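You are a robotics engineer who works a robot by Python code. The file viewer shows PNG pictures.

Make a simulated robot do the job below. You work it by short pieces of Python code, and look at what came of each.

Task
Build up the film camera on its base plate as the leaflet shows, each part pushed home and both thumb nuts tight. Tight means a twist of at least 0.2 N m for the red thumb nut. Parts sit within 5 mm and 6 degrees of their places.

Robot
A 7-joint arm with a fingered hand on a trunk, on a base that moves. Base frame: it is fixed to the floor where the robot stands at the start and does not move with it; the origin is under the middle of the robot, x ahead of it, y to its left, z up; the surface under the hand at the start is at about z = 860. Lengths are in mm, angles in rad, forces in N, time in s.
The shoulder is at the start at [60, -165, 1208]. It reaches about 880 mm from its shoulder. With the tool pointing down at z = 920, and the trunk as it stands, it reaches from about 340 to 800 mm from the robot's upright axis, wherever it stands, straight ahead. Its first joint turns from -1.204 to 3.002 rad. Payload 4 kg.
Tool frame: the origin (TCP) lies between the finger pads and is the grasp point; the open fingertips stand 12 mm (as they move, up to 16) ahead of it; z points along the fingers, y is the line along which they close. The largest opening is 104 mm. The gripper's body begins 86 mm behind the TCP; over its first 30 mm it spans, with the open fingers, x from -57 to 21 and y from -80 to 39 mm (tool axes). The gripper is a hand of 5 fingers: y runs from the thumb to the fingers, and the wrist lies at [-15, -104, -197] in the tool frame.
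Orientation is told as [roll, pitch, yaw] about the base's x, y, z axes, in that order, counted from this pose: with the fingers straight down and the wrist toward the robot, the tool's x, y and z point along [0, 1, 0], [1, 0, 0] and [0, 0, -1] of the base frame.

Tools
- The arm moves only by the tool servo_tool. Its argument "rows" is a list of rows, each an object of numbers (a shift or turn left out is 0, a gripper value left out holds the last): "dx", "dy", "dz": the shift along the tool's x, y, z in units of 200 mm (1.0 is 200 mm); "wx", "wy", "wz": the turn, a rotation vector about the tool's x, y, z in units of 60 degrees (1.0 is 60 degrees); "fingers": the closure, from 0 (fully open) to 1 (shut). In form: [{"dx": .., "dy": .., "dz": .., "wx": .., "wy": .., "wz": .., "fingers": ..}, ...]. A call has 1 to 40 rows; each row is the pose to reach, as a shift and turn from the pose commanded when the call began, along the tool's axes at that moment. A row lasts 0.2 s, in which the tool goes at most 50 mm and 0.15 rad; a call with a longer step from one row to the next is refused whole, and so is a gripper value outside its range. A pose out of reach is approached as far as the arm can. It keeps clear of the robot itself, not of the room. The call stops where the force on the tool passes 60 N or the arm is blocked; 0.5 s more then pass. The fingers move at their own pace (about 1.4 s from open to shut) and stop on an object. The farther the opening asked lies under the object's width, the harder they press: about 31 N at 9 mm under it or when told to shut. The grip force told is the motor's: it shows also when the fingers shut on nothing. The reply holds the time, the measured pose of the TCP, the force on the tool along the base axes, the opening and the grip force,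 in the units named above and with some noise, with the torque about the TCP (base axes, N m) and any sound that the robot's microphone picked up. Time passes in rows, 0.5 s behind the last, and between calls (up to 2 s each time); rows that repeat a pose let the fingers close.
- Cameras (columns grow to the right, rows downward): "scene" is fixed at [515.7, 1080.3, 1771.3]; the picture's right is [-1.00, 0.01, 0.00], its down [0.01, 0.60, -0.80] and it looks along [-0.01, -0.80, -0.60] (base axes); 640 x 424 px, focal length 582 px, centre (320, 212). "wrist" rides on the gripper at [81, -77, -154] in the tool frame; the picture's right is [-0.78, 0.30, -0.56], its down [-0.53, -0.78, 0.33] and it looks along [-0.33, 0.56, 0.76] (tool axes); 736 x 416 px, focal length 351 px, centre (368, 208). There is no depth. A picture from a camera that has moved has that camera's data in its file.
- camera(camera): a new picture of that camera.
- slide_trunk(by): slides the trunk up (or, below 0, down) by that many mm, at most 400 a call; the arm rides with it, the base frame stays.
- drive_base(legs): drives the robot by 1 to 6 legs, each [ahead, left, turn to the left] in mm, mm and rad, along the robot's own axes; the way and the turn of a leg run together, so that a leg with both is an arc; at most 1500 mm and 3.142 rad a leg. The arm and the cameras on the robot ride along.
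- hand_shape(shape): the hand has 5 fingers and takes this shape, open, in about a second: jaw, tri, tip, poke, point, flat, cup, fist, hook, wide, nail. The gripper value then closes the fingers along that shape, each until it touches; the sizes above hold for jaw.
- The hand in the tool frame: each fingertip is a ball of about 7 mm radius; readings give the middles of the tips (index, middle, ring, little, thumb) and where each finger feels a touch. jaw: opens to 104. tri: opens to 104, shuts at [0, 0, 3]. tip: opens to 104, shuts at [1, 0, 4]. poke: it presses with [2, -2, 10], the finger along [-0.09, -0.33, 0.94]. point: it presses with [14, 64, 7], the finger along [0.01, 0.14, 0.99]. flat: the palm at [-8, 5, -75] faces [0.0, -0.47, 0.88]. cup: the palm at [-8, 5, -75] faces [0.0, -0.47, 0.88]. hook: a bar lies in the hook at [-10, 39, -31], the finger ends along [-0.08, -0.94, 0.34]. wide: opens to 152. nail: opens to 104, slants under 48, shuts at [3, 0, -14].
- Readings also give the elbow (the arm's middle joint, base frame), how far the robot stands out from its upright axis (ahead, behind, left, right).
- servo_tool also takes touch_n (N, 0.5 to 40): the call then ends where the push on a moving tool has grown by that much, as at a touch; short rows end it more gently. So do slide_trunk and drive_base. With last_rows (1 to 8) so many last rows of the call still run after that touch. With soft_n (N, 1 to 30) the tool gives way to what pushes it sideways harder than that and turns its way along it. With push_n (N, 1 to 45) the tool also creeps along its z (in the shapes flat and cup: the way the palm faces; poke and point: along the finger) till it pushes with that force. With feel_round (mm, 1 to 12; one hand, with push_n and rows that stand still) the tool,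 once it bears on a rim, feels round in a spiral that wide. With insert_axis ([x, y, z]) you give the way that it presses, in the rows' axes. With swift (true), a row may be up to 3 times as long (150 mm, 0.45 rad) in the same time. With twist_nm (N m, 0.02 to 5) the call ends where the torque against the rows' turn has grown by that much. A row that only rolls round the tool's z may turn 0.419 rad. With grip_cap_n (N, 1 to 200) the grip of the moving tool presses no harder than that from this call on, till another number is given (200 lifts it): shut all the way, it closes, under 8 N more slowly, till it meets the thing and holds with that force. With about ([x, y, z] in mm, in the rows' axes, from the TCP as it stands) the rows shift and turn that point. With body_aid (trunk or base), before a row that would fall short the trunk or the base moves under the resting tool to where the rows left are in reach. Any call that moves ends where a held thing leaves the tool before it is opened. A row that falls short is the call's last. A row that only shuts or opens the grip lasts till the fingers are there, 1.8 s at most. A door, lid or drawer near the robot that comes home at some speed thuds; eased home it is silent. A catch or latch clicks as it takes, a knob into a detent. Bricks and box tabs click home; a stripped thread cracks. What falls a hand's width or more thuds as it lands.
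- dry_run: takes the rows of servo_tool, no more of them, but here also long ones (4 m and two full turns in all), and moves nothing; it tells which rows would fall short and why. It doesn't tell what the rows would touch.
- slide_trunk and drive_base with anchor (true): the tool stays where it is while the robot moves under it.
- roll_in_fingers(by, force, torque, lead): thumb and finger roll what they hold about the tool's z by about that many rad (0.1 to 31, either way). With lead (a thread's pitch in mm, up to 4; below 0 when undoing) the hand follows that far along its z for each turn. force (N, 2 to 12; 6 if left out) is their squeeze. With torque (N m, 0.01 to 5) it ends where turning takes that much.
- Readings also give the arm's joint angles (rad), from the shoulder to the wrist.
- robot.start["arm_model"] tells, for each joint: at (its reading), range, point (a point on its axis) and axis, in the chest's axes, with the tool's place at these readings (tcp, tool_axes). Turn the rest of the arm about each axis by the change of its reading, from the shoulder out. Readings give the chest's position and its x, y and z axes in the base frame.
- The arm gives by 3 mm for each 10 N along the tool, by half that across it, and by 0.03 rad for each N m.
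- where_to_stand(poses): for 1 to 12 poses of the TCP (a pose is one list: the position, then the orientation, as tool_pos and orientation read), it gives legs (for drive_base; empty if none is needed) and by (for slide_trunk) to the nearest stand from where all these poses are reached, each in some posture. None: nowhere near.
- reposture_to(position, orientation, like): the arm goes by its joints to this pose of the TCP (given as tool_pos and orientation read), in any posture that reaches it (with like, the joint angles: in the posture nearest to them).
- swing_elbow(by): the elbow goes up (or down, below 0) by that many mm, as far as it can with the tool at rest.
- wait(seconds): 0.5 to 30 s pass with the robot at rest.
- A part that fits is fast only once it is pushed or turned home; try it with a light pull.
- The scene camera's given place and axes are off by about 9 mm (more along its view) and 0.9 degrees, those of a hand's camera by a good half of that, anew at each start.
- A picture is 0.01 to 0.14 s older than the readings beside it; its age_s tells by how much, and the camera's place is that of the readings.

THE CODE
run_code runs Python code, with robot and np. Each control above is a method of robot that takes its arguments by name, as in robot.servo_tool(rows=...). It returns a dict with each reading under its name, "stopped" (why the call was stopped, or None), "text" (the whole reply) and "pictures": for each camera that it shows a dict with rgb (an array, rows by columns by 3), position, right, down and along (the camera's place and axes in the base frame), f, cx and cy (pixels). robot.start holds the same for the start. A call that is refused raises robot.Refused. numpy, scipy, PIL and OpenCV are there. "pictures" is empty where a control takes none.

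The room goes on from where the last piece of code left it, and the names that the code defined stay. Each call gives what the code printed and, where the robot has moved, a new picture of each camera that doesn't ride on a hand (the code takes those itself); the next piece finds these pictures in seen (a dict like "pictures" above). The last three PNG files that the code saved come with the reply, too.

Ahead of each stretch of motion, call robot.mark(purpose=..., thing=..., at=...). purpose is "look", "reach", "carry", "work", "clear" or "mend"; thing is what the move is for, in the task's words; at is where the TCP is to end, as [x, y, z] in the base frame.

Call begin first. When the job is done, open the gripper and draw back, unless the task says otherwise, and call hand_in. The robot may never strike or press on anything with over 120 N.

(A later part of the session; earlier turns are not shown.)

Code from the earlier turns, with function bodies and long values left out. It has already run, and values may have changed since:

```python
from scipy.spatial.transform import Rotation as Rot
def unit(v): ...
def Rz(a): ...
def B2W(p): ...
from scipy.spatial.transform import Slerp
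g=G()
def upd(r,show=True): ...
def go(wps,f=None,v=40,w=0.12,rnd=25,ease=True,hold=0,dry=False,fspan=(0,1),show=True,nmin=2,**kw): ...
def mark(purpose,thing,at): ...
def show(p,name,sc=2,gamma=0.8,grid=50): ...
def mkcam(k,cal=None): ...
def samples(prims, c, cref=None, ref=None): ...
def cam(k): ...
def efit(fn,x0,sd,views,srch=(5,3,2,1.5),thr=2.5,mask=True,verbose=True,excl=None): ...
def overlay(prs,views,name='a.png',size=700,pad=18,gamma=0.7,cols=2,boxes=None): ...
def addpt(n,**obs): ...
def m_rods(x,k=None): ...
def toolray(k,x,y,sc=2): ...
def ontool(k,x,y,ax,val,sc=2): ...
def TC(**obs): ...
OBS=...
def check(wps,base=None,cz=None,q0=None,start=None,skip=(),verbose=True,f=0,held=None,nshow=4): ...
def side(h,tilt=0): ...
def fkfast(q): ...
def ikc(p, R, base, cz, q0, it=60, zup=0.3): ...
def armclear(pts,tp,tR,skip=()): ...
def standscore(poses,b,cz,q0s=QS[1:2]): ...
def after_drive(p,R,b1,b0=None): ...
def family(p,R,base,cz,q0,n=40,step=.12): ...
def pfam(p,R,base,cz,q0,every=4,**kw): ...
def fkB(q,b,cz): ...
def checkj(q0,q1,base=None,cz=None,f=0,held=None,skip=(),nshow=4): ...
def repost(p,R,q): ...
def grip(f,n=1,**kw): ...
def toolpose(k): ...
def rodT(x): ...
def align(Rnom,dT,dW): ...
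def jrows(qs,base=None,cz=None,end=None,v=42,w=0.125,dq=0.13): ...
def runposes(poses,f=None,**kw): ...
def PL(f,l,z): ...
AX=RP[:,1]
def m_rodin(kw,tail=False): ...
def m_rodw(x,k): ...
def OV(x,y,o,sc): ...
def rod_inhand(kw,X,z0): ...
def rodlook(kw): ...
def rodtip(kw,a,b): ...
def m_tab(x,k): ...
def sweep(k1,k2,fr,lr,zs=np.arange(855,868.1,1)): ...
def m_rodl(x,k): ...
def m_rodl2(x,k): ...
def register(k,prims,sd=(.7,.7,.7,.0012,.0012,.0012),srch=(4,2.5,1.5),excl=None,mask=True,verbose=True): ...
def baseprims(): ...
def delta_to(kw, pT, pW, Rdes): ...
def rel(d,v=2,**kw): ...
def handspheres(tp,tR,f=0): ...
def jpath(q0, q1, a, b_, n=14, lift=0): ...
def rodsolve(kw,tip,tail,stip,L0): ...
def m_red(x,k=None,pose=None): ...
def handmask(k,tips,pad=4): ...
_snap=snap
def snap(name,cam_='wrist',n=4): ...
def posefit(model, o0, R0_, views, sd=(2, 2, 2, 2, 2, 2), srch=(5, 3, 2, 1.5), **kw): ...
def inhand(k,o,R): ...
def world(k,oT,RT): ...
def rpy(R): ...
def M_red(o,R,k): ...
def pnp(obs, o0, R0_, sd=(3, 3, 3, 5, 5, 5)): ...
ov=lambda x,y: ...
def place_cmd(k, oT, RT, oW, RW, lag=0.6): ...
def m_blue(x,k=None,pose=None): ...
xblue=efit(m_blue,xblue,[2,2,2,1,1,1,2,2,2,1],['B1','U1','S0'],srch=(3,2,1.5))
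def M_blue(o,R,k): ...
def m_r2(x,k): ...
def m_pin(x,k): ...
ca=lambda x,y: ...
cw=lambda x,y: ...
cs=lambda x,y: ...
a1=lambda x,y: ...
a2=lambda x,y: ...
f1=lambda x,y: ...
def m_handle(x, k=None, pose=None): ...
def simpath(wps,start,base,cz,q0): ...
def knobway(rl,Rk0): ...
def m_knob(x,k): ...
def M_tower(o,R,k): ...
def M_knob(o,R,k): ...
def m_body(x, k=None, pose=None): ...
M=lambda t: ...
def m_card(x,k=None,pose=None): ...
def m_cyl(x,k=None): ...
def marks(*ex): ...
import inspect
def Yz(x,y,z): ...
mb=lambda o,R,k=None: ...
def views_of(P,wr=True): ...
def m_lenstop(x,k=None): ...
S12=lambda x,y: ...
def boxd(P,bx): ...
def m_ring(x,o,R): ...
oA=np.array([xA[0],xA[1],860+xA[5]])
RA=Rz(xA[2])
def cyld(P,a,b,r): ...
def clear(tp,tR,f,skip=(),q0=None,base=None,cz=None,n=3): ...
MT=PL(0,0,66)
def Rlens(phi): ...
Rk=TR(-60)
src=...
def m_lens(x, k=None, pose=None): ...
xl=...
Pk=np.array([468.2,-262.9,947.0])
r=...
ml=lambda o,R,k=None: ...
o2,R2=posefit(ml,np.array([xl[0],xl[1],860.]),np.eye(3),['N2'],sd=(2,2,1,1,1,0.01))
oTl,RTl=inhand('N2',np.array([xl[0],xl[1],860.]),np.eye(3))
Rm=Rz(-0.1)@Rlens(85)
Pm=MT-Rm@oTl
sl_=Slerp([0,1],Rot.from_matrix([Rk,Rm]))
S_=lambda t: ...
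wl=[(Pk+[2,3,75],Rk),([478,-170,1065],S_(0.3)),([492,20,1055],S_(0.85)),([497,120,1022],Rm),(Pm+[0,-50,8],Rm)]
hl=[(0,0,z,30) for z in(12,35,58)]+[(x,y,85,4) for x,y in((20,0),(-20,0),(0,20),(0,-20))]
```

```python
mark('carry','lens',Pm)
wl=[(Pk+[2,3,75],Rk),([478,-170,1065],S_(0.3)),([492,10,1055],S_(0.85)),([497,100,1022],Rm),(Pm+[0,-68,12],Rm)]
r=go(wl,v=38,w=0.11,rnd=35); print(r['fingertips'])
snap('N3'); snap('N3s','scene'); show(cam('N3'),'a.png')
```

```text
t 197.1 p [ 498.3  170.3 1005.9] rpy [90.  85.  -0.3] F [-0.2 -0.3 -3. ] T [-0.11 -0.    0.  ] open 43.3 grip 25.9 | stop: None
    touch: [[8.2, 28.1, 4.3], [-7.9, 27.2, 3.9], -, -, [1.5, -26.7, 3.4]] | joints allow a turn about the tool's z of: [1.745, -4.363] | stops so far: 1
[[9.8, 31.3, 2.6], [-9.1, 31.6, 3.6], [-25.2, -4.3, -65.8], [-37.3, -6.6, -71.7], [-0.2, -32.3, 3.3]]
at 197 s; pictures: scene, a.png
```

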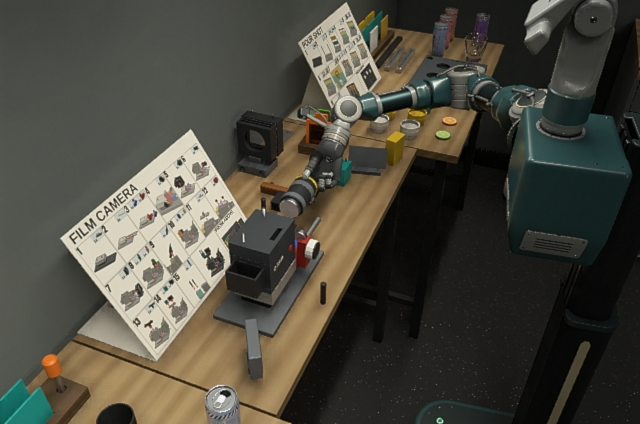

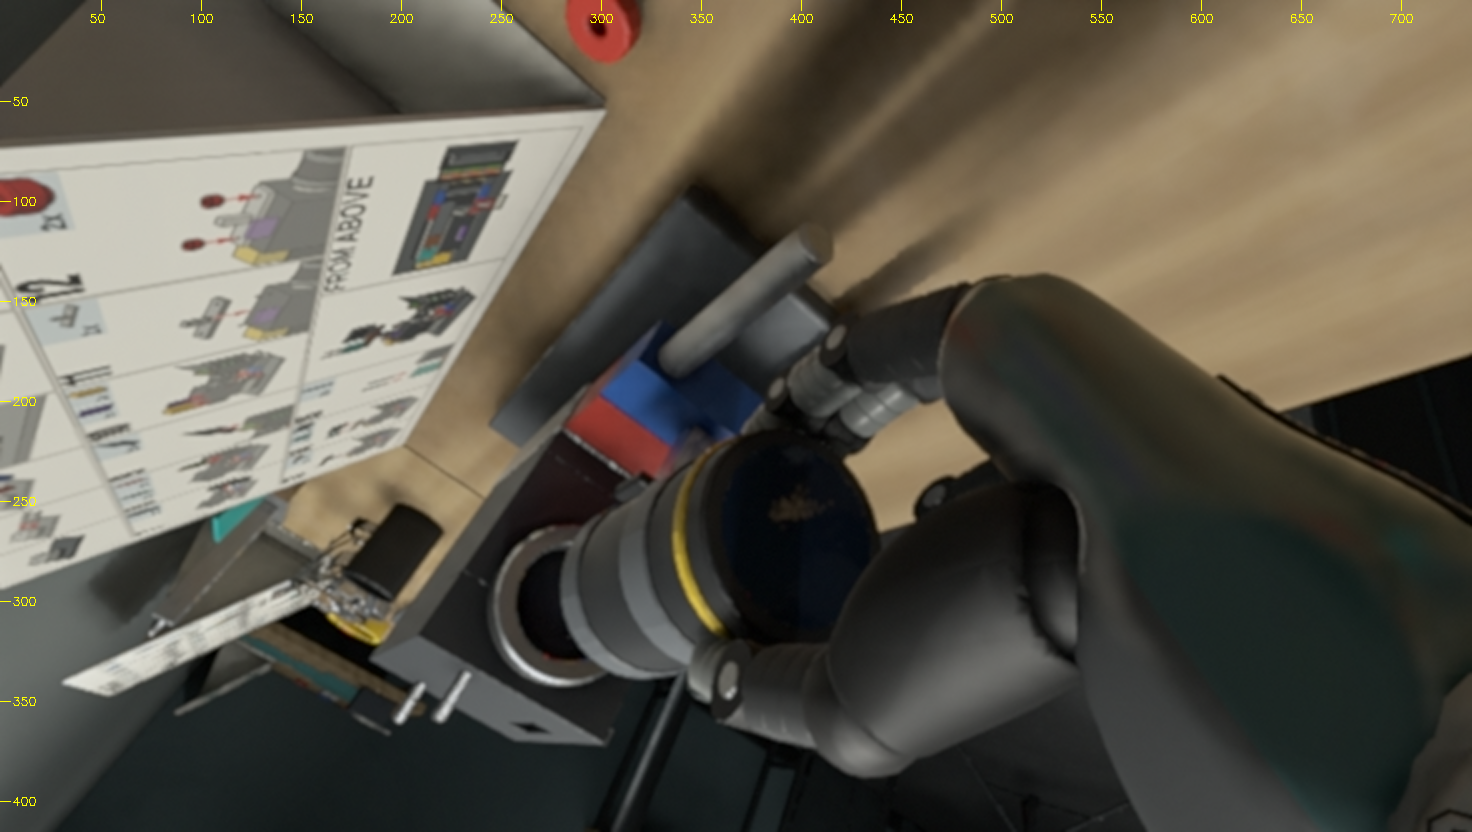

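```python
oB,RB=PL(0,60,109.8),Rz(-0.1); g.body=(oB,RB)
BL=lambda f,l,z:oB+RB@np.array([f,l,z],float)
bp=[('line',BL(45,-60,0),BL(45,-60,-110)),('line',BL(45,-60,0),BL(-45,-60,0)),('line',BL(45,-60,0),BL(45,60,0)),('line',BL(45,60,0),BL(-45,60,0)),('line',BL(-45,-60,0),BL(-45,60,0)),('line',BL(45,60,0),BL(45,60,-110)),('line',BL(45,-60,-110),BL(15,-60,-110))]+[('sil',BL(17.3,s,0),BL(17.3,s,18),2.6) for s in(-45,45)]
register('N3',bp,sd=(1,1,1,.003,.003,.003))
lensmask=[[(555,600),(575,555),(700,430),(900,420),(900,680),(640,690),(580,660)]]
def m_ring2(x,k=None): 
    df,dz,ro,ri,d=x; return [('circ',BL(df,-60-d,dz),RB[:,1],ro),('circ',BL(df,-60-d,dz),RB[:,1],ri)]
xr2=efit(m_ring2,[0,-44,33,24,11.5],[2,3,2,2,0.3],['N3'],srch=(3,2,1.5),excl={'N3':lensmask})
o3,R3=posefit(ml,*world('N3',oTl,RTl),['N3'],sd=(2,2,2,3,3,3)); print(o3.round(1),R3[:,2].round(3))
overlay(bp+m_ring2(xr2)+ml(o3,R3),['N3'],size=1100,boxes={'N3':(190,180,450,390)})
overlay(bp+ml(o3,R3)+[('circ',o3,R3[:,2],22)],['N3s'],size=700,name='b.png')
```

```text
registered N3 [-0.16  2.29  1.64] [-0.76 -0.07 -0.18]
fit [0.84, -42.32, 33.79, 23.25, 11.49] 
 +- [0.49, 0.42, 0.39, 0.44, 0.6] {'N3': 62} rms 0.69
fit [-0.97, -0.97, -1.32, -1.57, 0.02, 1.4] 
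 +- [0.31, 0.9, 0.3, 0.26, 6.0, 0.23] {'N3': 134} rms 0.74
[ 497.3  260.  1005.6] [ 0.018 -0.999  0.036]
at 197 s; pictures: a.png, b.png
```

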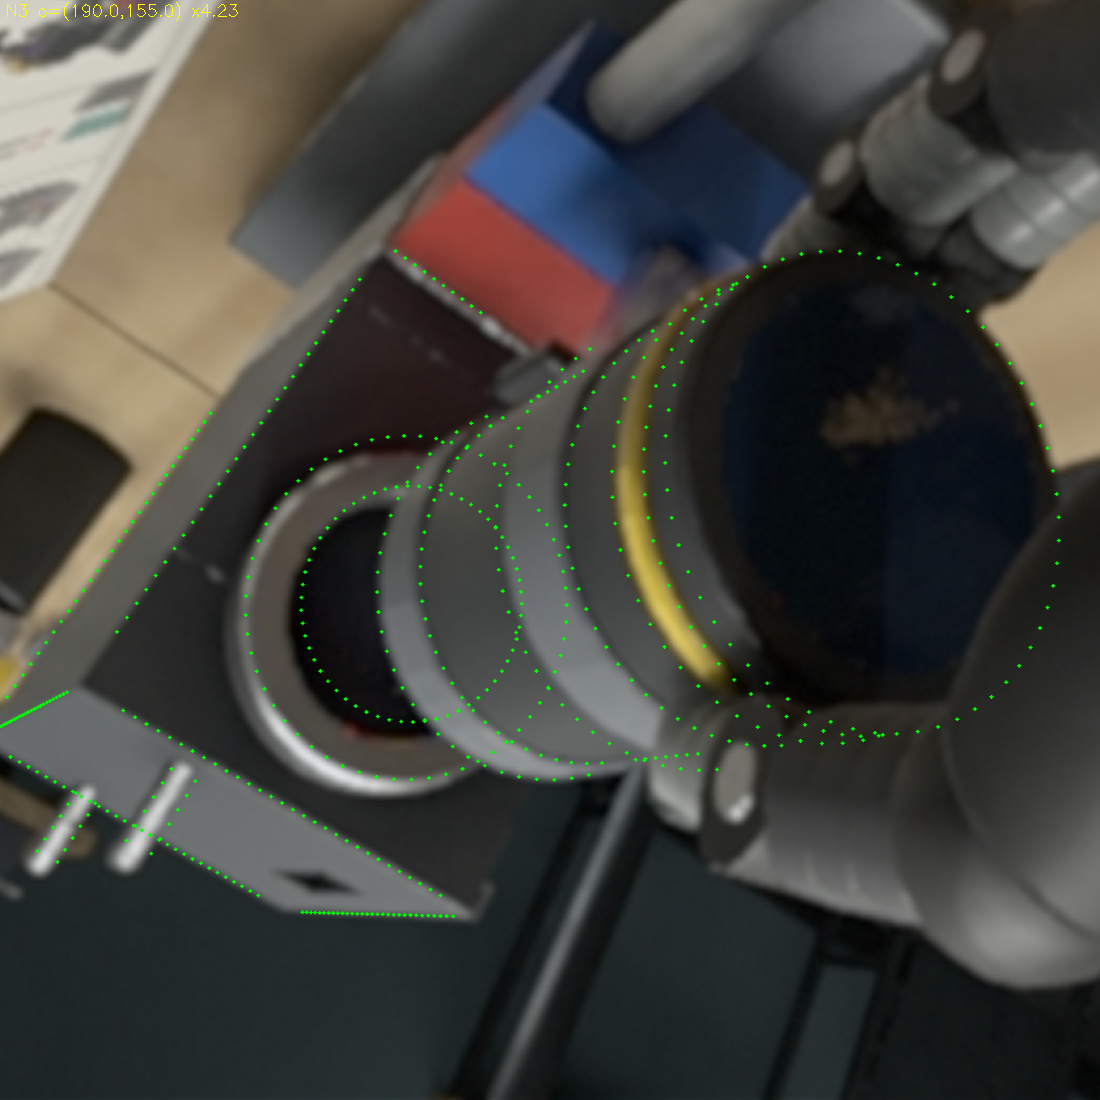

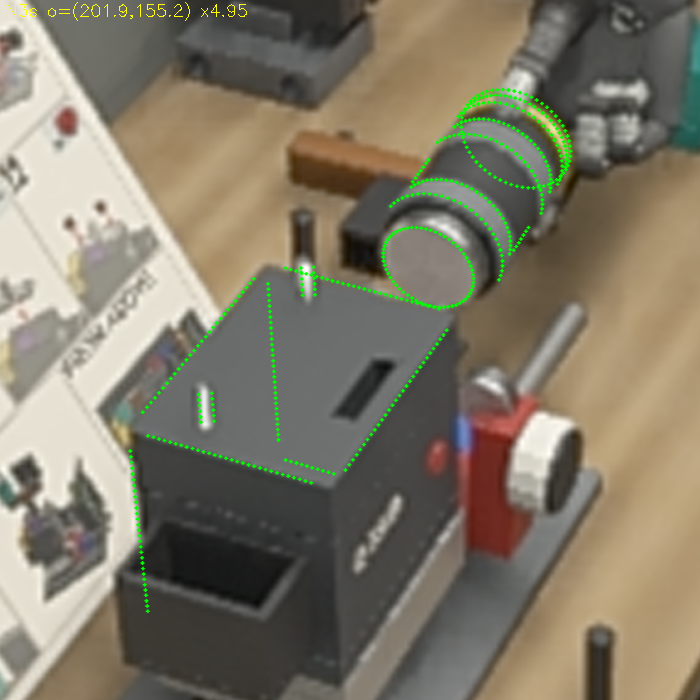

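```python
lensmask=[[(548,600),(565,550),(585,520),(700,420),(900,420),(900,690),(640,700),(575,665)]]
xr2=efit(m_ring2,[0.5,-39.5,33,23,11.5],[2,2,1,2,0.3],['N3'],srch=(2,1.5,1.2),excl={'N3':lensmask})
overlay(bp+m_ring2(xr2),['N3'],size=1000,boxes={'N3':(230,245,330,355)})
xr=efit(lambda x,k:m_ring(x,oA,RA),[-40,33,23,12],[1,3,3,2],['A1'],srch=(2.5,1.5))
print(xblue)
```

```text
fit [1.13, -38.67, 33.19, 23.42, 11.49] 
 +- [0.36, 0.35, 0.28, 0.35, 0.6] {'N3': 64} rms 0.46
fit [-41.67, 33.01, 23.7, 11.6] 
 +- [1.06, 0.43, 0.39, 0.21] {'A1': 150} rms 0.66
[5.23751718e+02 5.65717565e+02 7.94560837e+01 8.78773603e+01
 3.58267005e+01 2.48039627e+01 3.65087547e+01 2.48676319e+01
 6.35654938e+01 5.20064816e-01]
at 197 s; pictures: a.png
```

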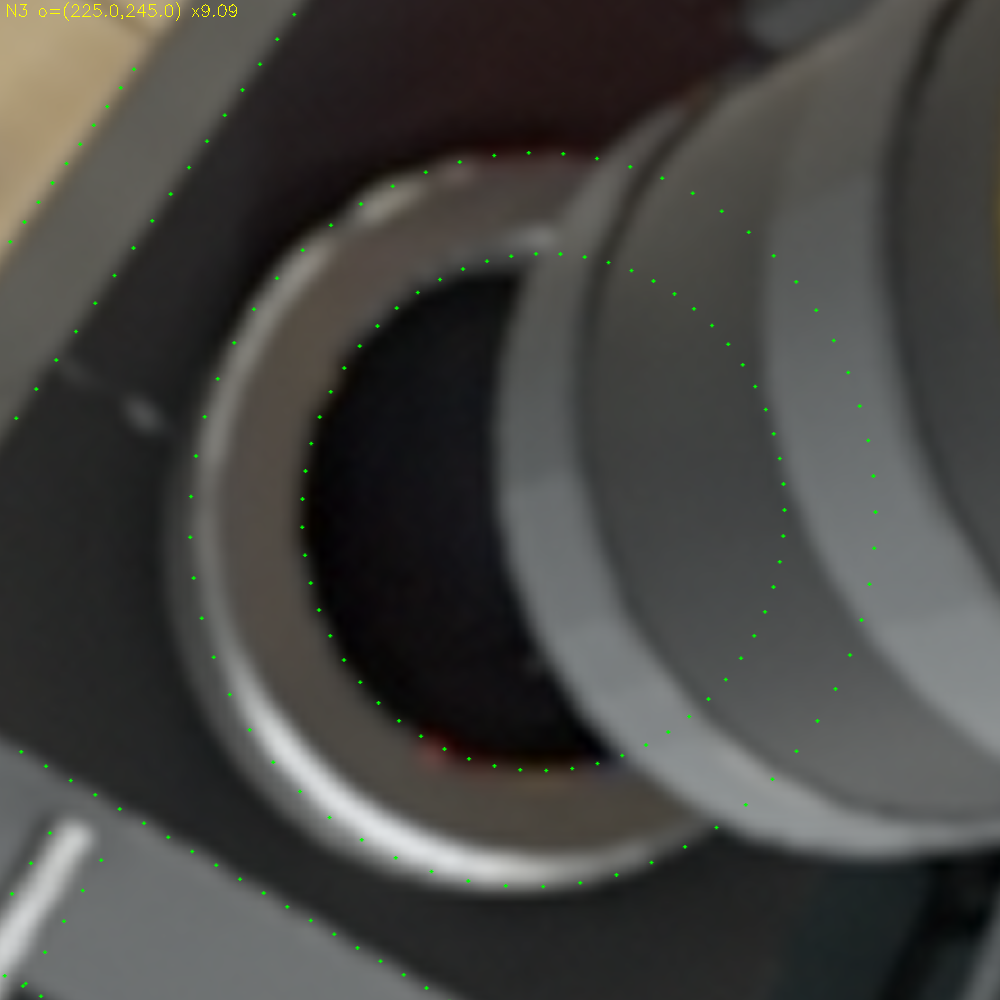

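```python
def rigid(p_now,a_now,p_des,a_des,gain=1.0):
    # new command that moves the held part's point p_now (axis a_now) to p_des (axis a_des)
    Rc=Rot.from_rotvec(np.cross(unit(a_now),unit(a_des))*gain).as_matrix()
    return np.array(p_des,float)+Rc@(g.cp-np.array(p_now,float)),Rc@g.cR
print(g.p-g.cp)
Pn,Rn=rigid(o3,R3[:,2],[498.3,308.5,1001.0],-AX,0.85); print(Pn)
oT3,RT3=inhand('N3',o3,R3)
r=go([(Pn+[0,-22,4],Rn),(Pn,Rn)],v=9,rnd=8,touch_n=5)
snap('N4'); snap('N4s','scene')
register('N4',bp,sd=(1,1,1,.003,.003,.003))
o4,R4=posefit(ml,*world('N4',oT3,RT3),['N4'],sd=(2,2,2,3,3,3)); print(o4.round(1),R4[:,2].round(3))
overlay(bp+m_ring2(xr2)+ml(o4,R4),['N4'],size=1100,boxes={'N4':(190,180,450,390)})
overlay(bp+ml(o4,R4)+[('circ',o4,R4[:,2],22)],['N4s'],size=700,name='b.png')
```

```text
[ 0.01804239  1.07165671 -1.84736623]
[ 497.7800666   217.64518511 1000.37733384]
t 199.6 p [ 545.    10.4 1000.8] rpy [104.7  84.7  -9.1] F [ 1.3 -0.2 -3.5] T [-0.07  0.04  0.05] open 43.3 grip 26.1 | stop: None
    touch: [[7.5, 28.5, 3.9], [-8.0, 27.6, 3.6], -, -, [1.5, -26.9, 2.9]] | joints allow a turn about the tool's z of: [1.745, -1.047] | stops so far: 1
registered N4 [-0.01  0.01  0.37] [-0.03 -0.06 -0.37]
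fit [-0.35, -0.29, -0.24, -0.22, 0.09, 0.24] 
 +- [0.36, 1.27, 0.34, 2.31, 5.55, 0.2] {'N4': 131} rms 0.77
[ 578.9   90.6 1002.5] [-0.38  -0.925  0.004]
at 200 s; pictures: scene, a.png, b.png
```

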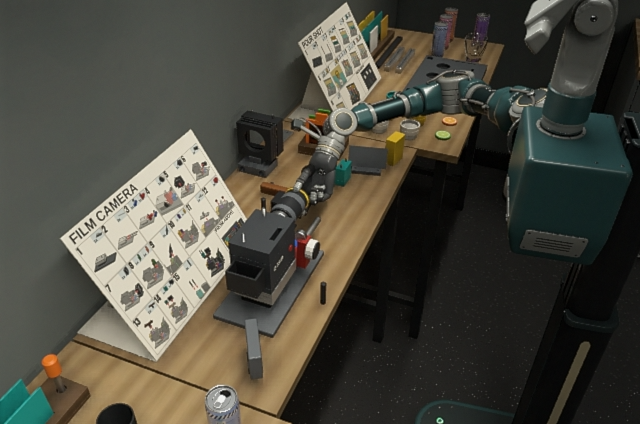

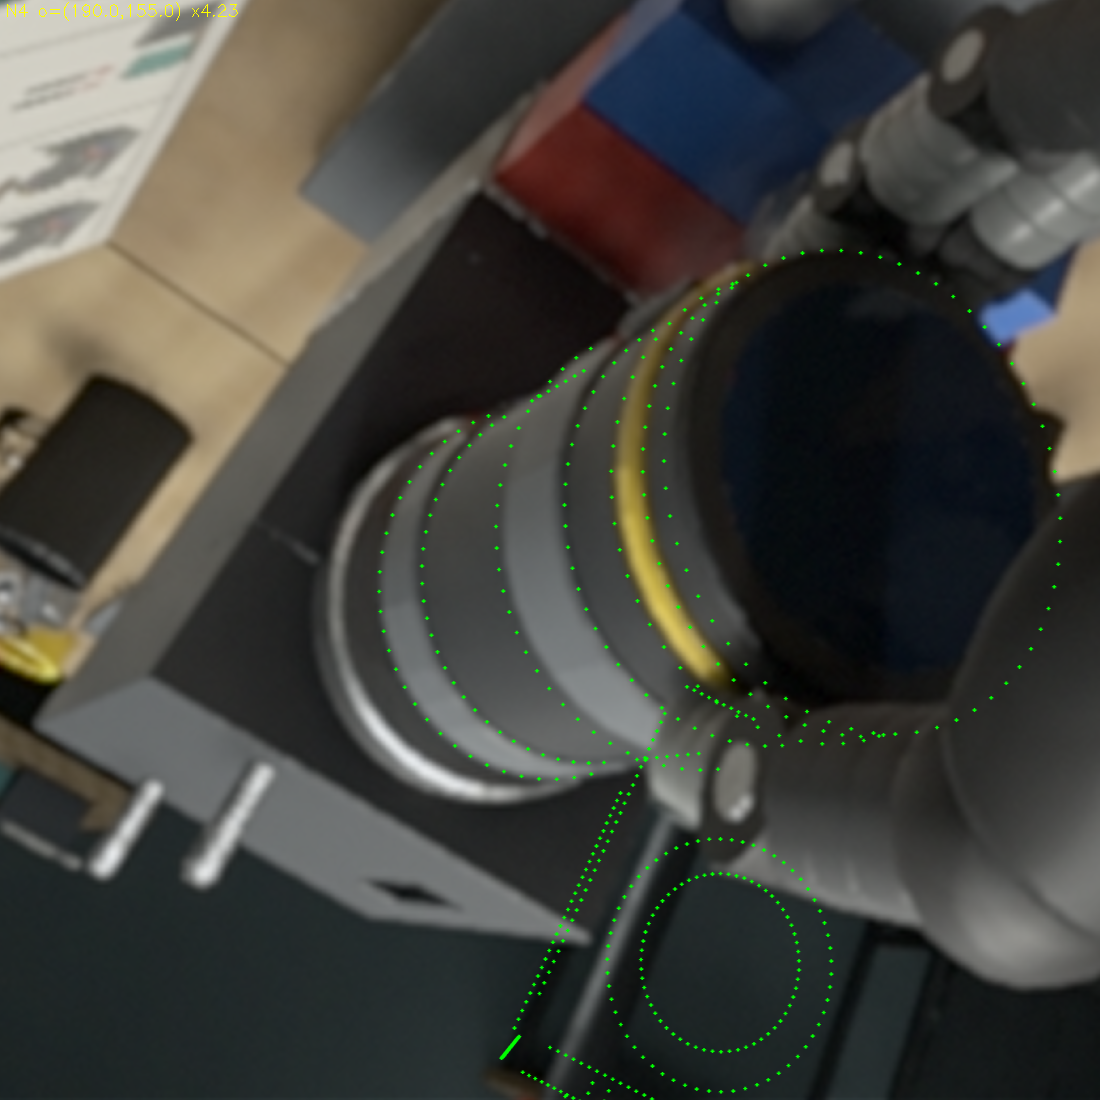

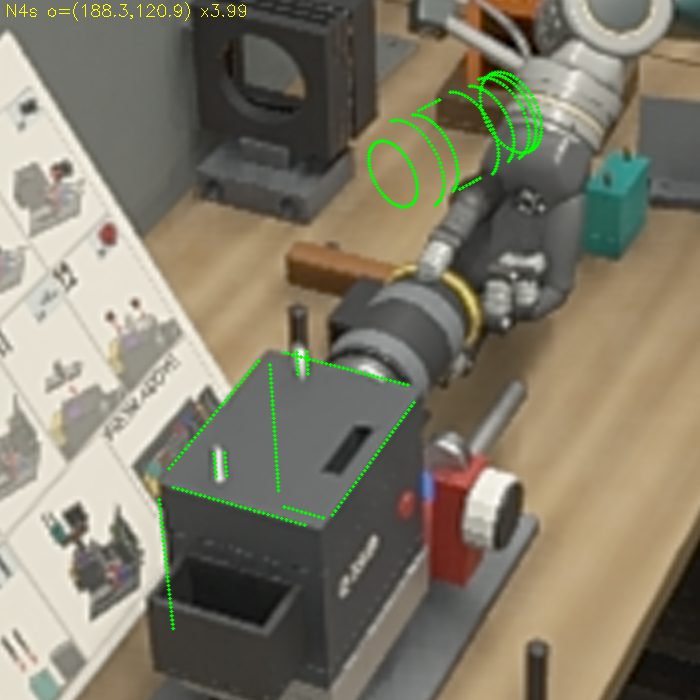

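```python
import types, dis
used=set()
def names(co):
    s={i.argval for i in dis.get_instructions(co) if i.opname in('LOAD_GLOBAL','LOAD_NAME')}
    for c_ in co.co_consts:
        if isinstance(c_,types.CodeType): s|=names(c_)
    return s
for k,v in list(globals().items()):
    if isinstance(v,types.FunctionType) and v.__globals__ is globals(): 
        for n in names(v.__code__): used.add(n)
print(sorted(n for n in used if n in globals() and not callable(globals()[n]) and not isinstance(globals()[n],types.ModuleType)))
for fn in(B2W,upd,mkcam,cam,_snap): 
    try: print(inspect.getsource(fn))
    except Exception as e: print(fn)
```

```text
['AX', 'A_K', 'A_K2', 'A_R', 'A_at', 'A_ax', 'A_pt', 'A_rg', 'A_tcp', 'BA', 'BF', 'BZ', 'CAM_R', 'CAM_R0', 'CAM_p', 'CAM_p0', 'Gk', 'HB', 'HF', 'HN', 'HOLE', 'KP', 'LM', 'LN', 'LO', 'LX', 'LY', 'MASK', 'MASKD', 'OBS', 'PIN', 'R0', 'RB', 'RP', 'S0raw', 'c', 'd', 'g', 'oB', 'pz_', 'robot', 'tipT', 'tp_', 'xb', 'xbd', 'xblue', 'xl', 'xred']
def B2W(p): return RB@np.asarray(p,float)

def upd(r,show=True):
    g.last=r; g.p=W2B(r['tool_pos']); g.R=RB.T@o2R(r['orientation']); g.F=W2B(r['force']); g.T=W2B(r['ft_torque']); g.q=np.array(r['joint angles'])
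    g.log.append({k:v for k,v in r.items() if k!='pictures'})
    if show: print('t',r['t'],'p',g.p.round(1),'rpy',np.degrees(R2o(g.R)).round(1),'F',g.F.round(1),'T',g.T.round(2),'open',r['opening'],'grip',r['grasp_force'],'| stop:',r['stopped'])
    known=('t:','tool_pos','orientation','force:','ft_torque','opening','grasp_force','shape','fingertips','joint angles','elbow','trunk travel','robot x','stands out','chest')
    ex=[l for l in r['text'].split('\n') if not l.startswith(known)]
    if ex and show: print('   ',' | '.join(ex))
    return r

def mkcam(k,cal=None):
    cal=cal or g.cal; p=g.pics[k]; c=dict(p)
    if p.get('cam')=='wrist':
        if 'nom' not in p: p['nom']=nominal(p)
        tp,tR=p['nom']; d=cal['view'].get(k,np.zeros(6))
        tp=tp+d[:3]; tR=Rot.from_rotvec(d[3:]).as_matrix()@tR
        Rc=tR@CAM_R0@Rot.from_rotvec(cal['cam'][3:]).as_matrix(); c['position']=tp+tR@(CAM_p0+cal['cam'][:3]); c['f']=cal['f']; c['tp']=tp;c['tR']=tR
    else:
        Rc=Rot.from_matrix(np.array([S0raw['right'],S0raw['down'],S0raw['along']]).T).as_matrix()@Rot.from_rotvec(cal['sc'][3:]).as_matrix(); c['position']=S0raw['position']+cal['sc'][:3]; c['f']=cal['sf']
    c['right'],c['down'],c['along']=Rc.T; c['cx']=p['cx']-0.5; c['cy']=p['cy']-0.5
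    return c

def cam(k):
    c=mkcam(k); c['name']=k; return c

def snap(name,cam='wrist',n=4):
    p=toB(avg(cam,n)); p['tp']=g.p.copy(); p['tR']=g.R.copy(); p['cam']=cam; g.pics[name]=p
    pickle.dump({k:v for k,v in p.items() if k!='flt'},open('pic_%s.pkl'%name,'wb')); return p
at 200 s; pictures: none, as the robot has not moved
```

```python
e=[l for l in g.log if abs(l['t']-197.1)<0.06][0]; tp=g.pics['N3']['tp']
ang=np.degrees(np.arctan2(e['tool_pos'][1],e['tool_pos'][0])-np.arctan2(tp[1],tp[0])); print(ang)
RB=Rz(round(ang,4)); RBD=Rz(-0.1); oBD=oB.copy()
BL=lambda f,l,z:oBD+RBD@np.array([f,l,z],float)
def m_ring2(x,k=None): 
    df,dz,ro,ri,d=x; return [('circ',BL(df,-60-d,dz),RBD[:,1],ro),('circ',BL(df,-60-d,dz),RBD[:,1],ri)]
upd(g.last); print(g.cp)
snap('N4'); snap('N4s','scene')
register('N4',bp,sd=(1,1,1,.003,.003,.003))
o4,R4=posefit(ml,*world('N4',oT3,RT3),['N4'],sd=(2,2,2,3,3,3)); print(o4.round(1),R4[:,2].round(3))
lm4=[[(548,600),(565,550),(585,520),(700,420),(900,420),(900,690),(640,700),(575,665)]]
xr4=efit(lambda x,k:m_ring2(x)[:1],xr2,[2,2,0,0,0],['N4'],srch=(2,1.5,1.2),excl={'N4':lm4})
overlay(bp+m_ring2(xr4)+ml(o4,R4),['N4'],size=1100,boxes={'N4':(190,180,450,390)})
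overlay(bp+ml(o4,R4)+[('circ',o4,R4[:,2],22)],['N4s'],size=700,name='b.png')
```

```text
-22.600000000000005
t 199.6 p [ 499.5  218.1 1000.8] rpy [104.7  84.7  13.4] F [ 1.3  0.3 -3.5] T [-0.08  0.01  0.05] open 43.3 grip 26.1 | stop: None
    touch: [[7.5, 28.5, 3.9], [-8.0, 27.6, 3.6], -, -, [1.5, -26.9, 2.9]] | joints allow a turn about the tool's z of: [1.745, -1.047] | stops so far: 1
[ 497.7800666   217.64518511 1000.37733384]
registered N4 [0.17 1.89 1.31] [-0.45 -0.12 -0.23]
fit [-0.22, -0.56, -0.22, -0.26, 0.0, 0.28] 
 +- [0.34, 1.3, 0.35, 0.3, 6.0, 0.21] {'N4': 132} rms 0.74
[ 500.1  306.9 1002.8] [ 0.006 -1.     0.012]
fit [1.11, -38.94, 33.19, 23.42, 11.49] 
 +- [0.26, 0.27, 0.0, 0.0, 0.0] {'N4': 27} rms 0.45
at 200 s; pictures: a.png, b.png
```

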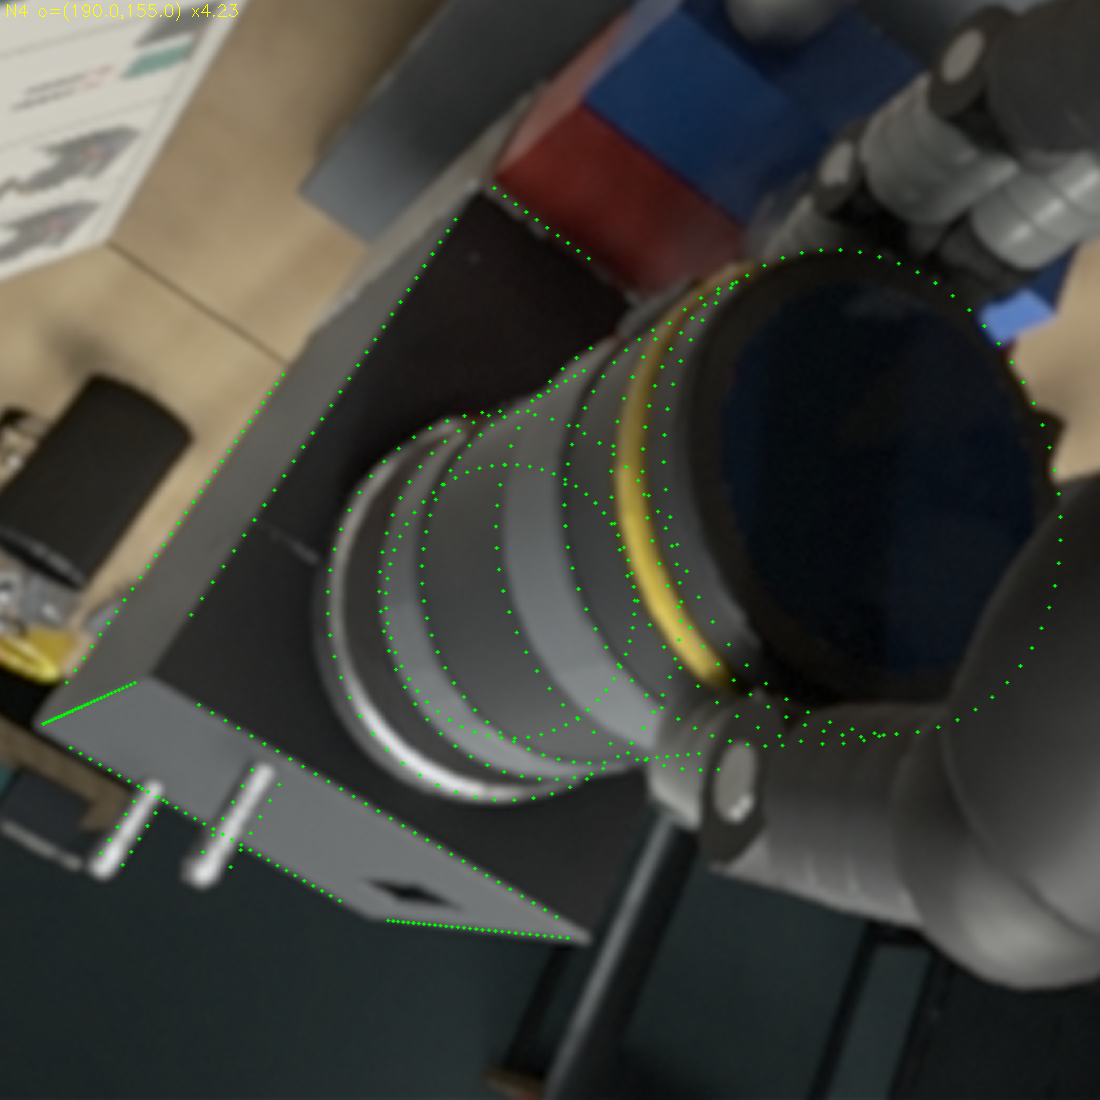

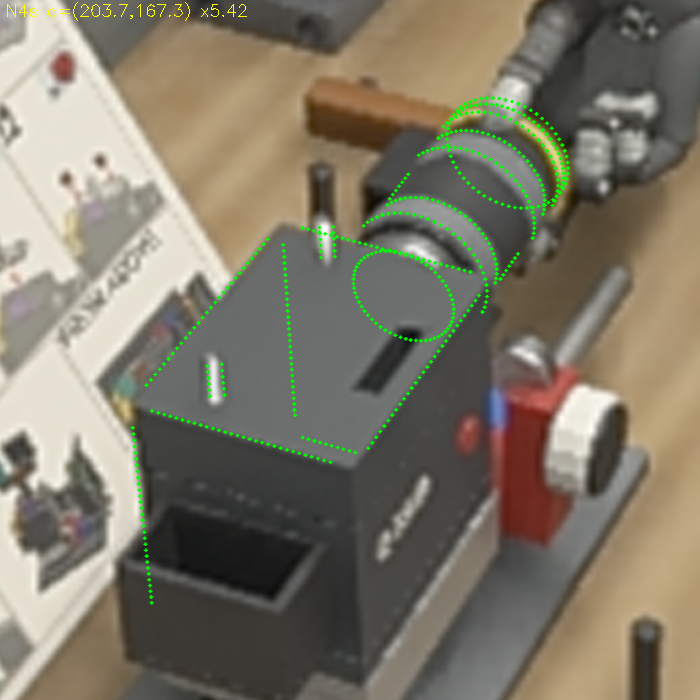

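```python
mark('work','lens',MT+[0,-88,4])
Pn,Rn=rigid(o4,R4[:,2],[498.3,310.5,1000.6],-AX,0.6); print(Pn)
r=go([(Pn,Rn),(Pn+AX*16,Rn)],v=3,rnd=2,ease=False,touch_n=7)
print(r['text'].split('\n')[-3:])
snap('N5'); snap('N5s','scene'); register('N5',bp,sd=(1,1,1,.003,.003,.003))
o5,R5=posefit(ml,*world('N5',oT3,RT3),['N5'],sd=(2,2,2,3,3,3)); print(o5.round(1),R5[:,2].round(3))
overlay(bp+m_ring2(xr4)[:1]+ml(o5,R5),['N5'],size=1000,boxes={'N5':(190,180,450,390)})
```

```text
[495.52836367 221.24141694 997.53033531]
t 201.6 p [496.7 236.3 998.3] rpy [113.2  84.5  21.6] F [ 0.6 -2.7 -3. ] T [-0.17 -0.01 -0.03] open 43.5 grip 26.2 | stop: None
    touch: [[8.4, 27.6, 4.1], [-7.5, 27.4, 4.5], -, -, [0.8, -27.2, 2.9]] | joints allow a turn about the tool's z of: [1.745, -6.283] | stops so far: 1
['chest position: [32.4, 210.5, 1225.8]', 'chest axes: [[0.9675, -0.2527, -0.0026], [0.2528, 0.9675, 0.0035], [0.0016, -0.0041, 1.0]]', 'stops so far: 1']
registered N5 [ 0.4   2.43 -0.02] [-0.41 -0.12 -0.17]
fit [-0.29, -0.73, -0.32, -0.4, -0.0, 0.34] 
 +- [0.33, 1.12, 0.31, 0.29, 6.0, 0.19] {'N5': 132} rms 0.78
[ 498.   325.  1000.4] [ 0.005 -1.    -0.001]
at 202 s; pictures: scene, a.png
```

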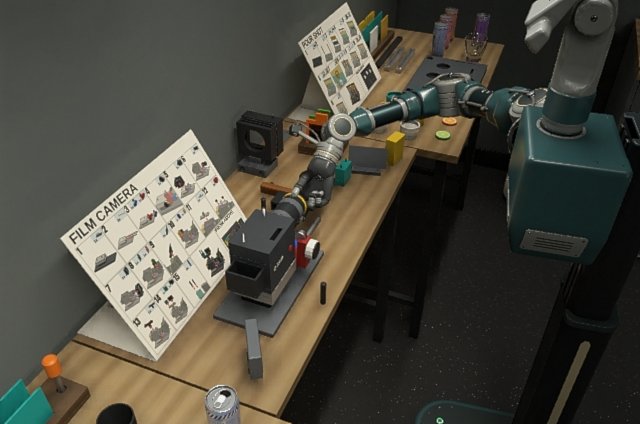

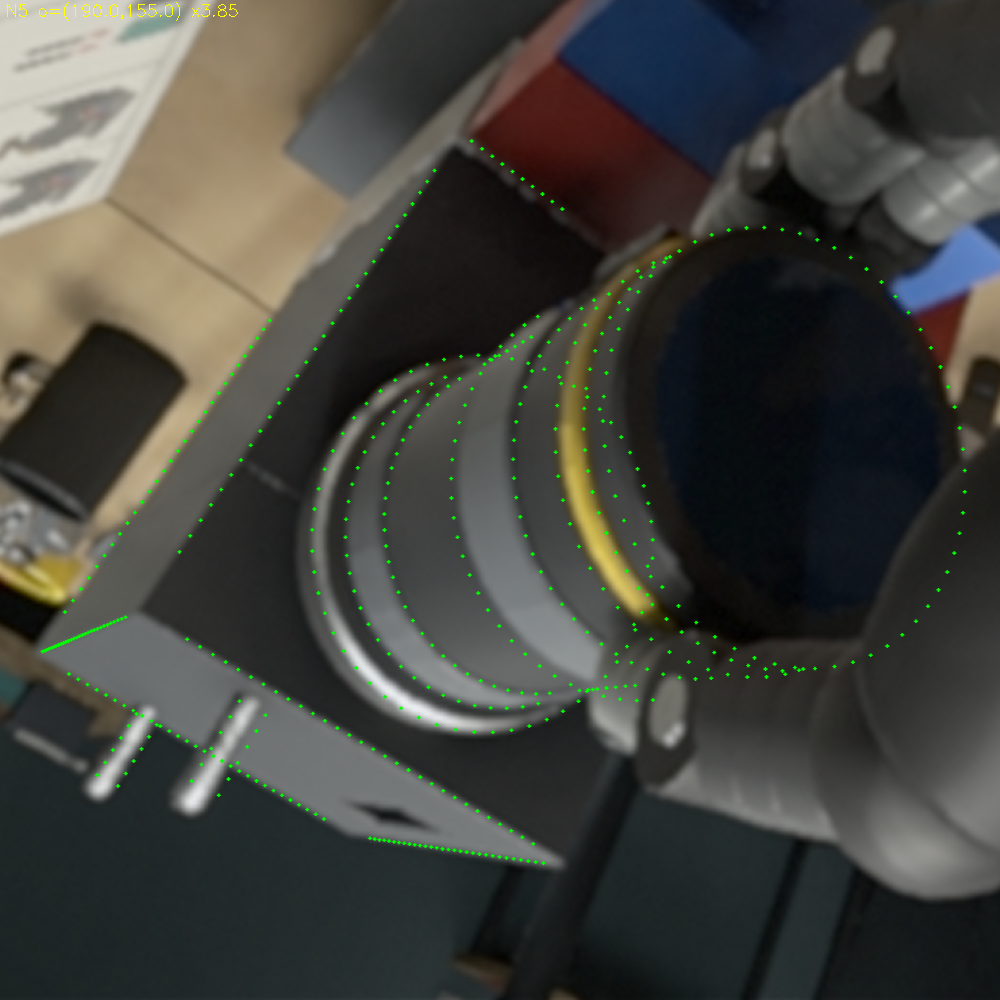

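```python
r=rel(AX*8,v=2,touch_n=11)
snap('N6'); register('N6',bp,sd=(1,1,1,.003,.003,.003))
o6,R6=posefit(ml,*world('N6',oT3,RT3),['N6'],sd=(2,2,2,3,3,3)); print(o6.round(1),R6[:,2].round(3))
```

```text
t 203.1 p [497.6 235.8 999.6] rpy [109.1  84.6  17.5] F [-0.1 -6.2 -0.6] T [-0.18  0.06  0.01] open 43.2 grip 26.1 | stop: stopped in row 4: the force on the tool changed by as much as was asked; the commanded pose now lies on the row's line, as far along as the tool got
    touch: [[8.8, 26.7, 3.8], [-8.5, 25.8, 2.3], -, -, [2.5, -27.9, 2.8]] | joints allow a turn about the tool's z of: [1.745, -6.283] | heard: snap | stops so far: 1 | stopped in row 4: the force on the tool changed by as much as was asked; the commanded pose now lies on the row's line, as far along as the tool got
    tips [9.8, 31.3, 2.6] [0.8, -32.3, 2.9] [[8.8, 26.7, 3.8], [-8.5, 25.8, 2.3], None, None, [2.5, -27.9, 2.8]]
registered N6 [-0.06  1.82  0.87] [-0.47 -0.11 -0.35]
fit [1.44, -1.31, -0.39, -0.84, 0.0, -0.51] 
 +- [0.35, 0.96, 0.34, 0.27, 6.0, 0.23] {'N6': 139} rms 0.85
[ 500.3  323.5 1001. ] [-0.015 -1.     0.016]
at 203 s; pictures: scene
```

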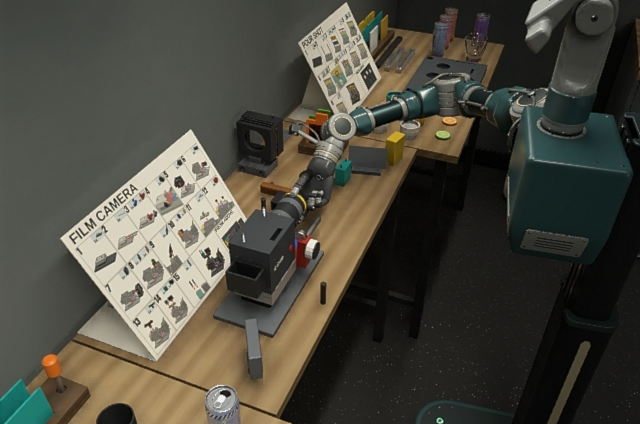

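```python
OBS['lens']=([467,221,970],[528,325,1030]); OBS['ring']=([464,313,966],[531,325,1034])
print(views_of([742,-70,950]))
def m_matte(x,k=None,pose=None):
    # origin: middle of the bar's rear face at the holes' height; local y = l
    f,l,yaw,bw,bL,bh,rw,r0,r1,rz0,rz1,hw,h1,hz0,hz1,ps,pl,ph,hr,hz=x; o=np.array([f,l,872.5]); R=Rz(yaw)
    if pose is not None: o,R=pose
    W_=lambda *v:o+R@np.array(v,float)
    P=[('box',o,R,[-bw/2,-bL,-12.5],[bw/2,0,bh-12.5]),('box',o,R,[-rw/2,-r1,rz0],[rw/2,-r0,rz1]),('box',o,R,[-hw/2,-h1,hz0],[hw/2,-r1,hz1])]
    P+=[('sil',W_(s*ps,-pl,hz1),W_(s*ps,-pl,hz1+ph),2.5) for s in(-1,1)]
    if k is None or (cam(k)['position']-W_(0,-r0,0))@R[:,1]>20: P+=[('circ',W_(0,-r0,hz),R[:,1],hr)]+[('circ',W_(s*30,0,0),R[:,1],8.5) for s in(-1,1)]
    return P
xm0=np.array([743.5,-22.5,-1,88,74,25,106,22,56.5,34.5,134.5,113,91.5,31,136,32,78,12,31,84.6])
overlay(lambda k:m_matte(xm0,k),['A1','W0','Y2','Y4','N4s','R13'],size=620,cols=3,gamma=0.5)
```

```text
[('W0', [239.0, 41.0], 446, ''), ('A1', [330.0, 99.0], 513, ''), ('A2', [467.0, 274.0], 467, 'hand'), ('R0', [351.0, 335.0], 654, ''), ('R1', [303.0, 311.0], 453, ''), ('R2', [301.0, 311.0], 453, ''), ('R3', [400.0, 351.0], 548, 'hand'), ('R4', [631.0, 251.0], 485, 'hand'), ('R5', [610.0, 228.0], 490, 'hand'), ('R6', [581.0, 215.0], 497, 'hand'), ('R6b', [581.0, 215.0], 497, 'hand'), ('R7', [581.0, 215.0], 498, 'hand'), ('R8', [683.0, 153.0], 451, ''), ('R9', [624.0, 208.0], 470, 'hand'), ('R10', [638.0, 211.0], 497, 'hand'), ('R11', [665.0, 237.0], 545, 'hand'), ('R12', [666.0, 238.0], 543, 'hand'), ('R13', [284.0, 380.0], 396, ''), ('R14', [610.0, 193.0], 505, 'hand'), ('R15', [634.0, 209.0], 525, 'hand'), ('R16', [667.0, 245.0], 595, 'hand'), ('F1', [566.0, 365.0], 268, 'hand'), ('U2', [607.0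, 149.0], 447, ''), ('U3', [613.0, 149.0], 450, ''), ('U4', [678.0, 213.0], 545, ''), ('K1', [544.0, 341.0], 245, 'hand'), ('Y1', [473.0, 80.0], 476, ''), ('Y2', [500.0, 57.0], 462, ''), ('Y3', [480.0, 75.0], 471, ''), ('Y4', [465.0, 96.0], 467, ''), ('Y5', [606.0, 288.0], 682, 'hand'), ('Y6', [619.0, 285.0], 674, 'hand'), ('Y7', [619.0, 286.0], 673, 'hand')]
at 203 s; pictures: a.png
```

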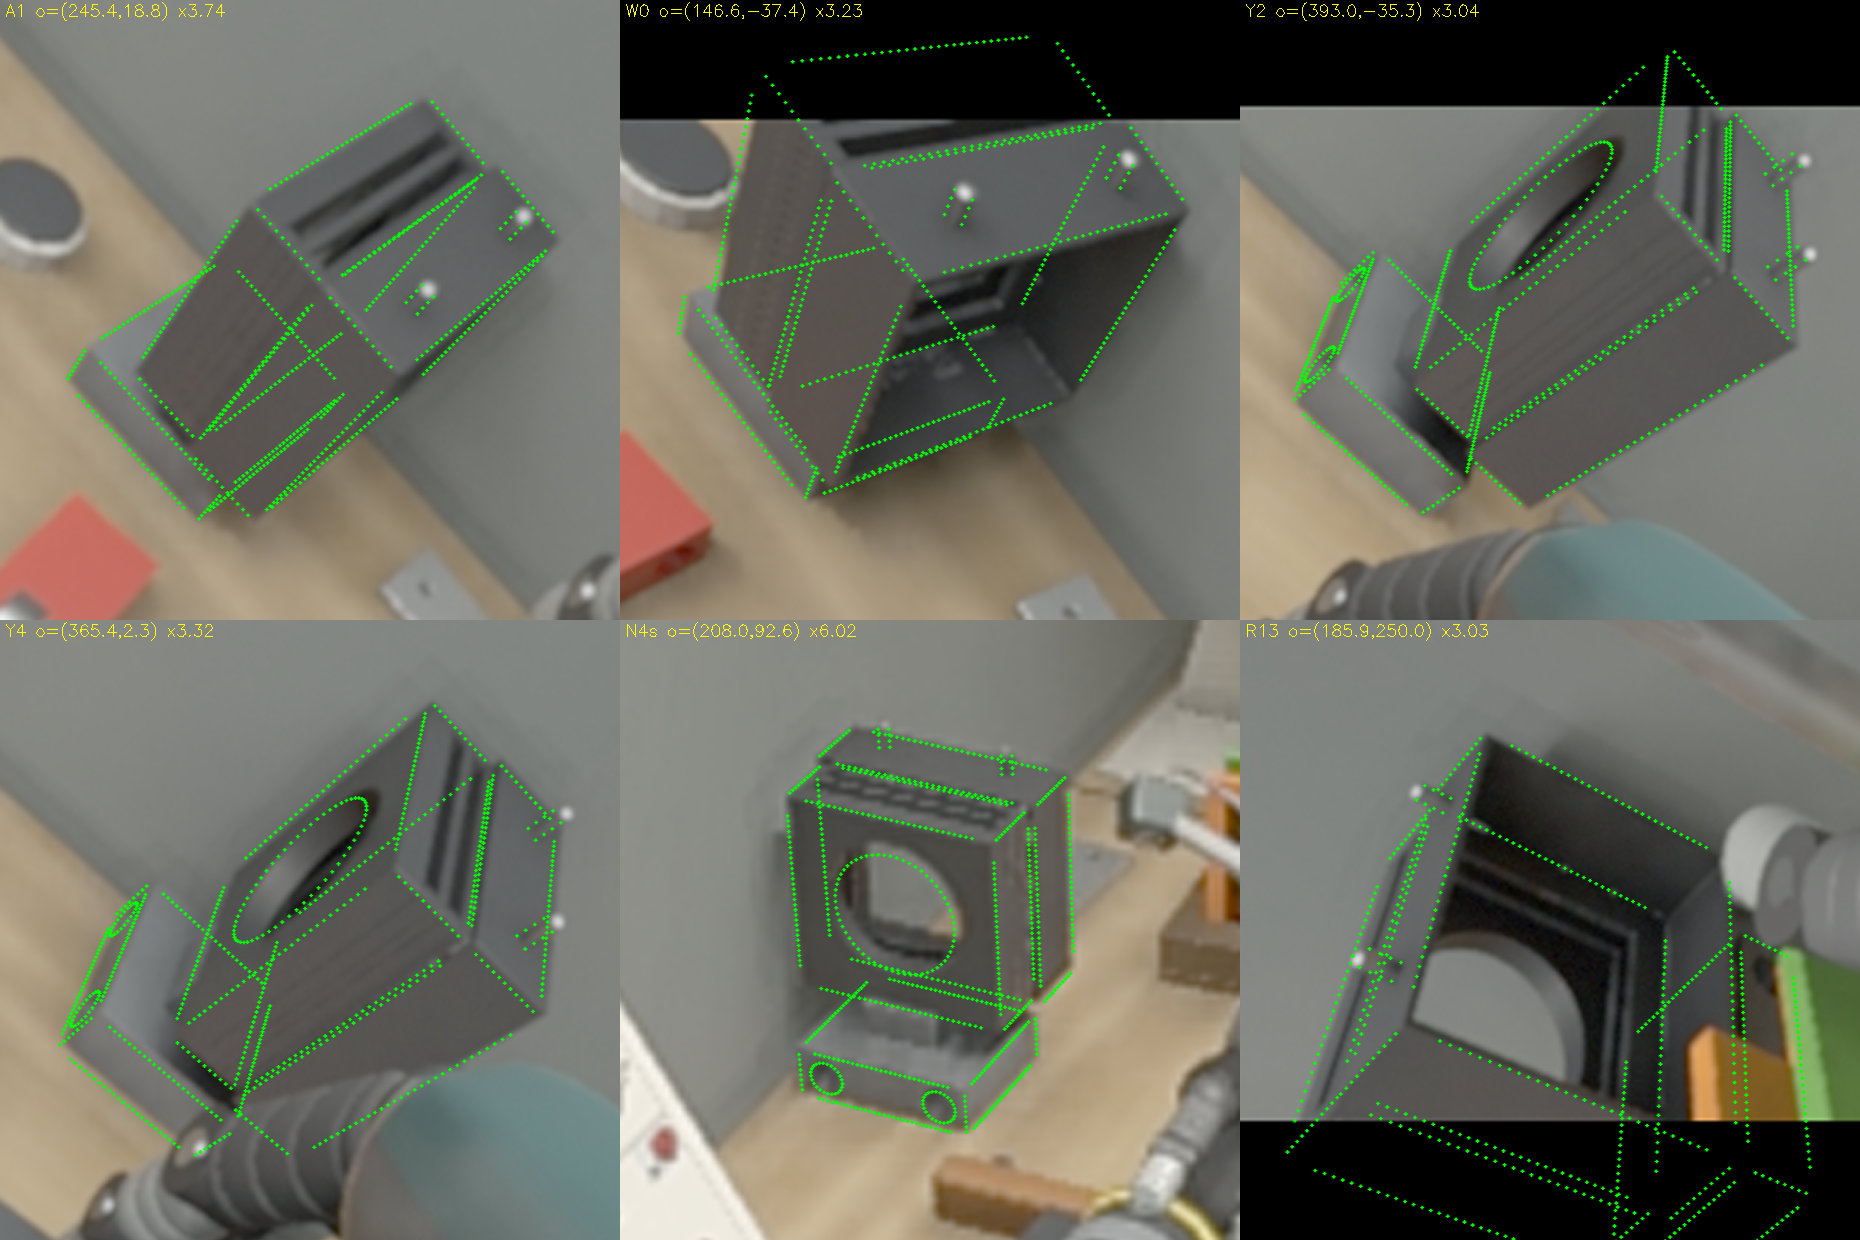

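```python
def visible(P,prims,c,occ=()):
    C=c['position']; ok=np.ones(len(P),bool)
    for pr in list(prims)+list(occ):
        if pr[0]!='box' or (len(pr)>5 and pr[5]=='open'): continue
        o,R,lo,hi=pr[1:5]; lo=np.array(lo,float)+0.6;hi=np.array(hi,float)-0.6
        a=(P-o)@R; d=(C-P)@R; d=np.where(np.abs(d)<1e-9,1e-9,d); t1=(lo-a)/d;t2=(hi-a)/d
        tn=np.minimum(t1,t2).max(1);tf=np.maximum(t1,t2).min(1); ok&=~((tn<tf)&(tf>0)&(tn<1))
    return ok
g.occ=[]
s_=inspect.getsource(efit).replace("            mk=c.get('mask'","            ok&=visible(P,ref[k],c,g.occ)\n            mk=c.get('mask'"); exec(s_,globals()); SRC={'efit':s_}
s_=inspect.getsource(overlay).replace("P,_=samples(pl,c); U=proj(c,P)","P,_=samples(pl,c); P=P[visible(P,pl,c,g.occ)]; U=proj(c,P)"); exec(s_,globals()); SRC['overlay']=s_
vm=['A1','W0','Y1','Y2','Y4','N4s','R13','R1','U2']
xm=efit(m_matte,xm0,[2,2,1,2,3,1,4,2,3,2,2,4,3,3,2,2,2,3,2,2],vm,srch=(4,3,2,1.5))
overlay(lambda k:m_matte(xm,k),vm,size=620,cols=3,gamma=0.5)
```

```text
fit [743.47, -23.61, -1.37, 85.67, 74.64, 26.47, 105.12, 22.34, 56.88, 34.78, 133.7, 110.76, 91.94, 31.42, 136.47, 31.93, 78.03, 12.0, 33.93, 85.31] 
 +- [0.15, 0.13, 0.09, 0.39, 0.34, 0.22, 0.36, 0.16, 0.19, 0.27, 0.09, 0.33, 0.17, 0.36, 0.08, 0.29, 0.26, 6.0, 0.2, 0.25] {'A1': 414, 'W0': 314, 'Y1': 570, 'Y2': 570, 'Y4': 533, 'N4s': 620, 'R13': 168, 'R1': 268, 'U2': 348} rms 0.72
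at 203 s; pictures: a.png
```

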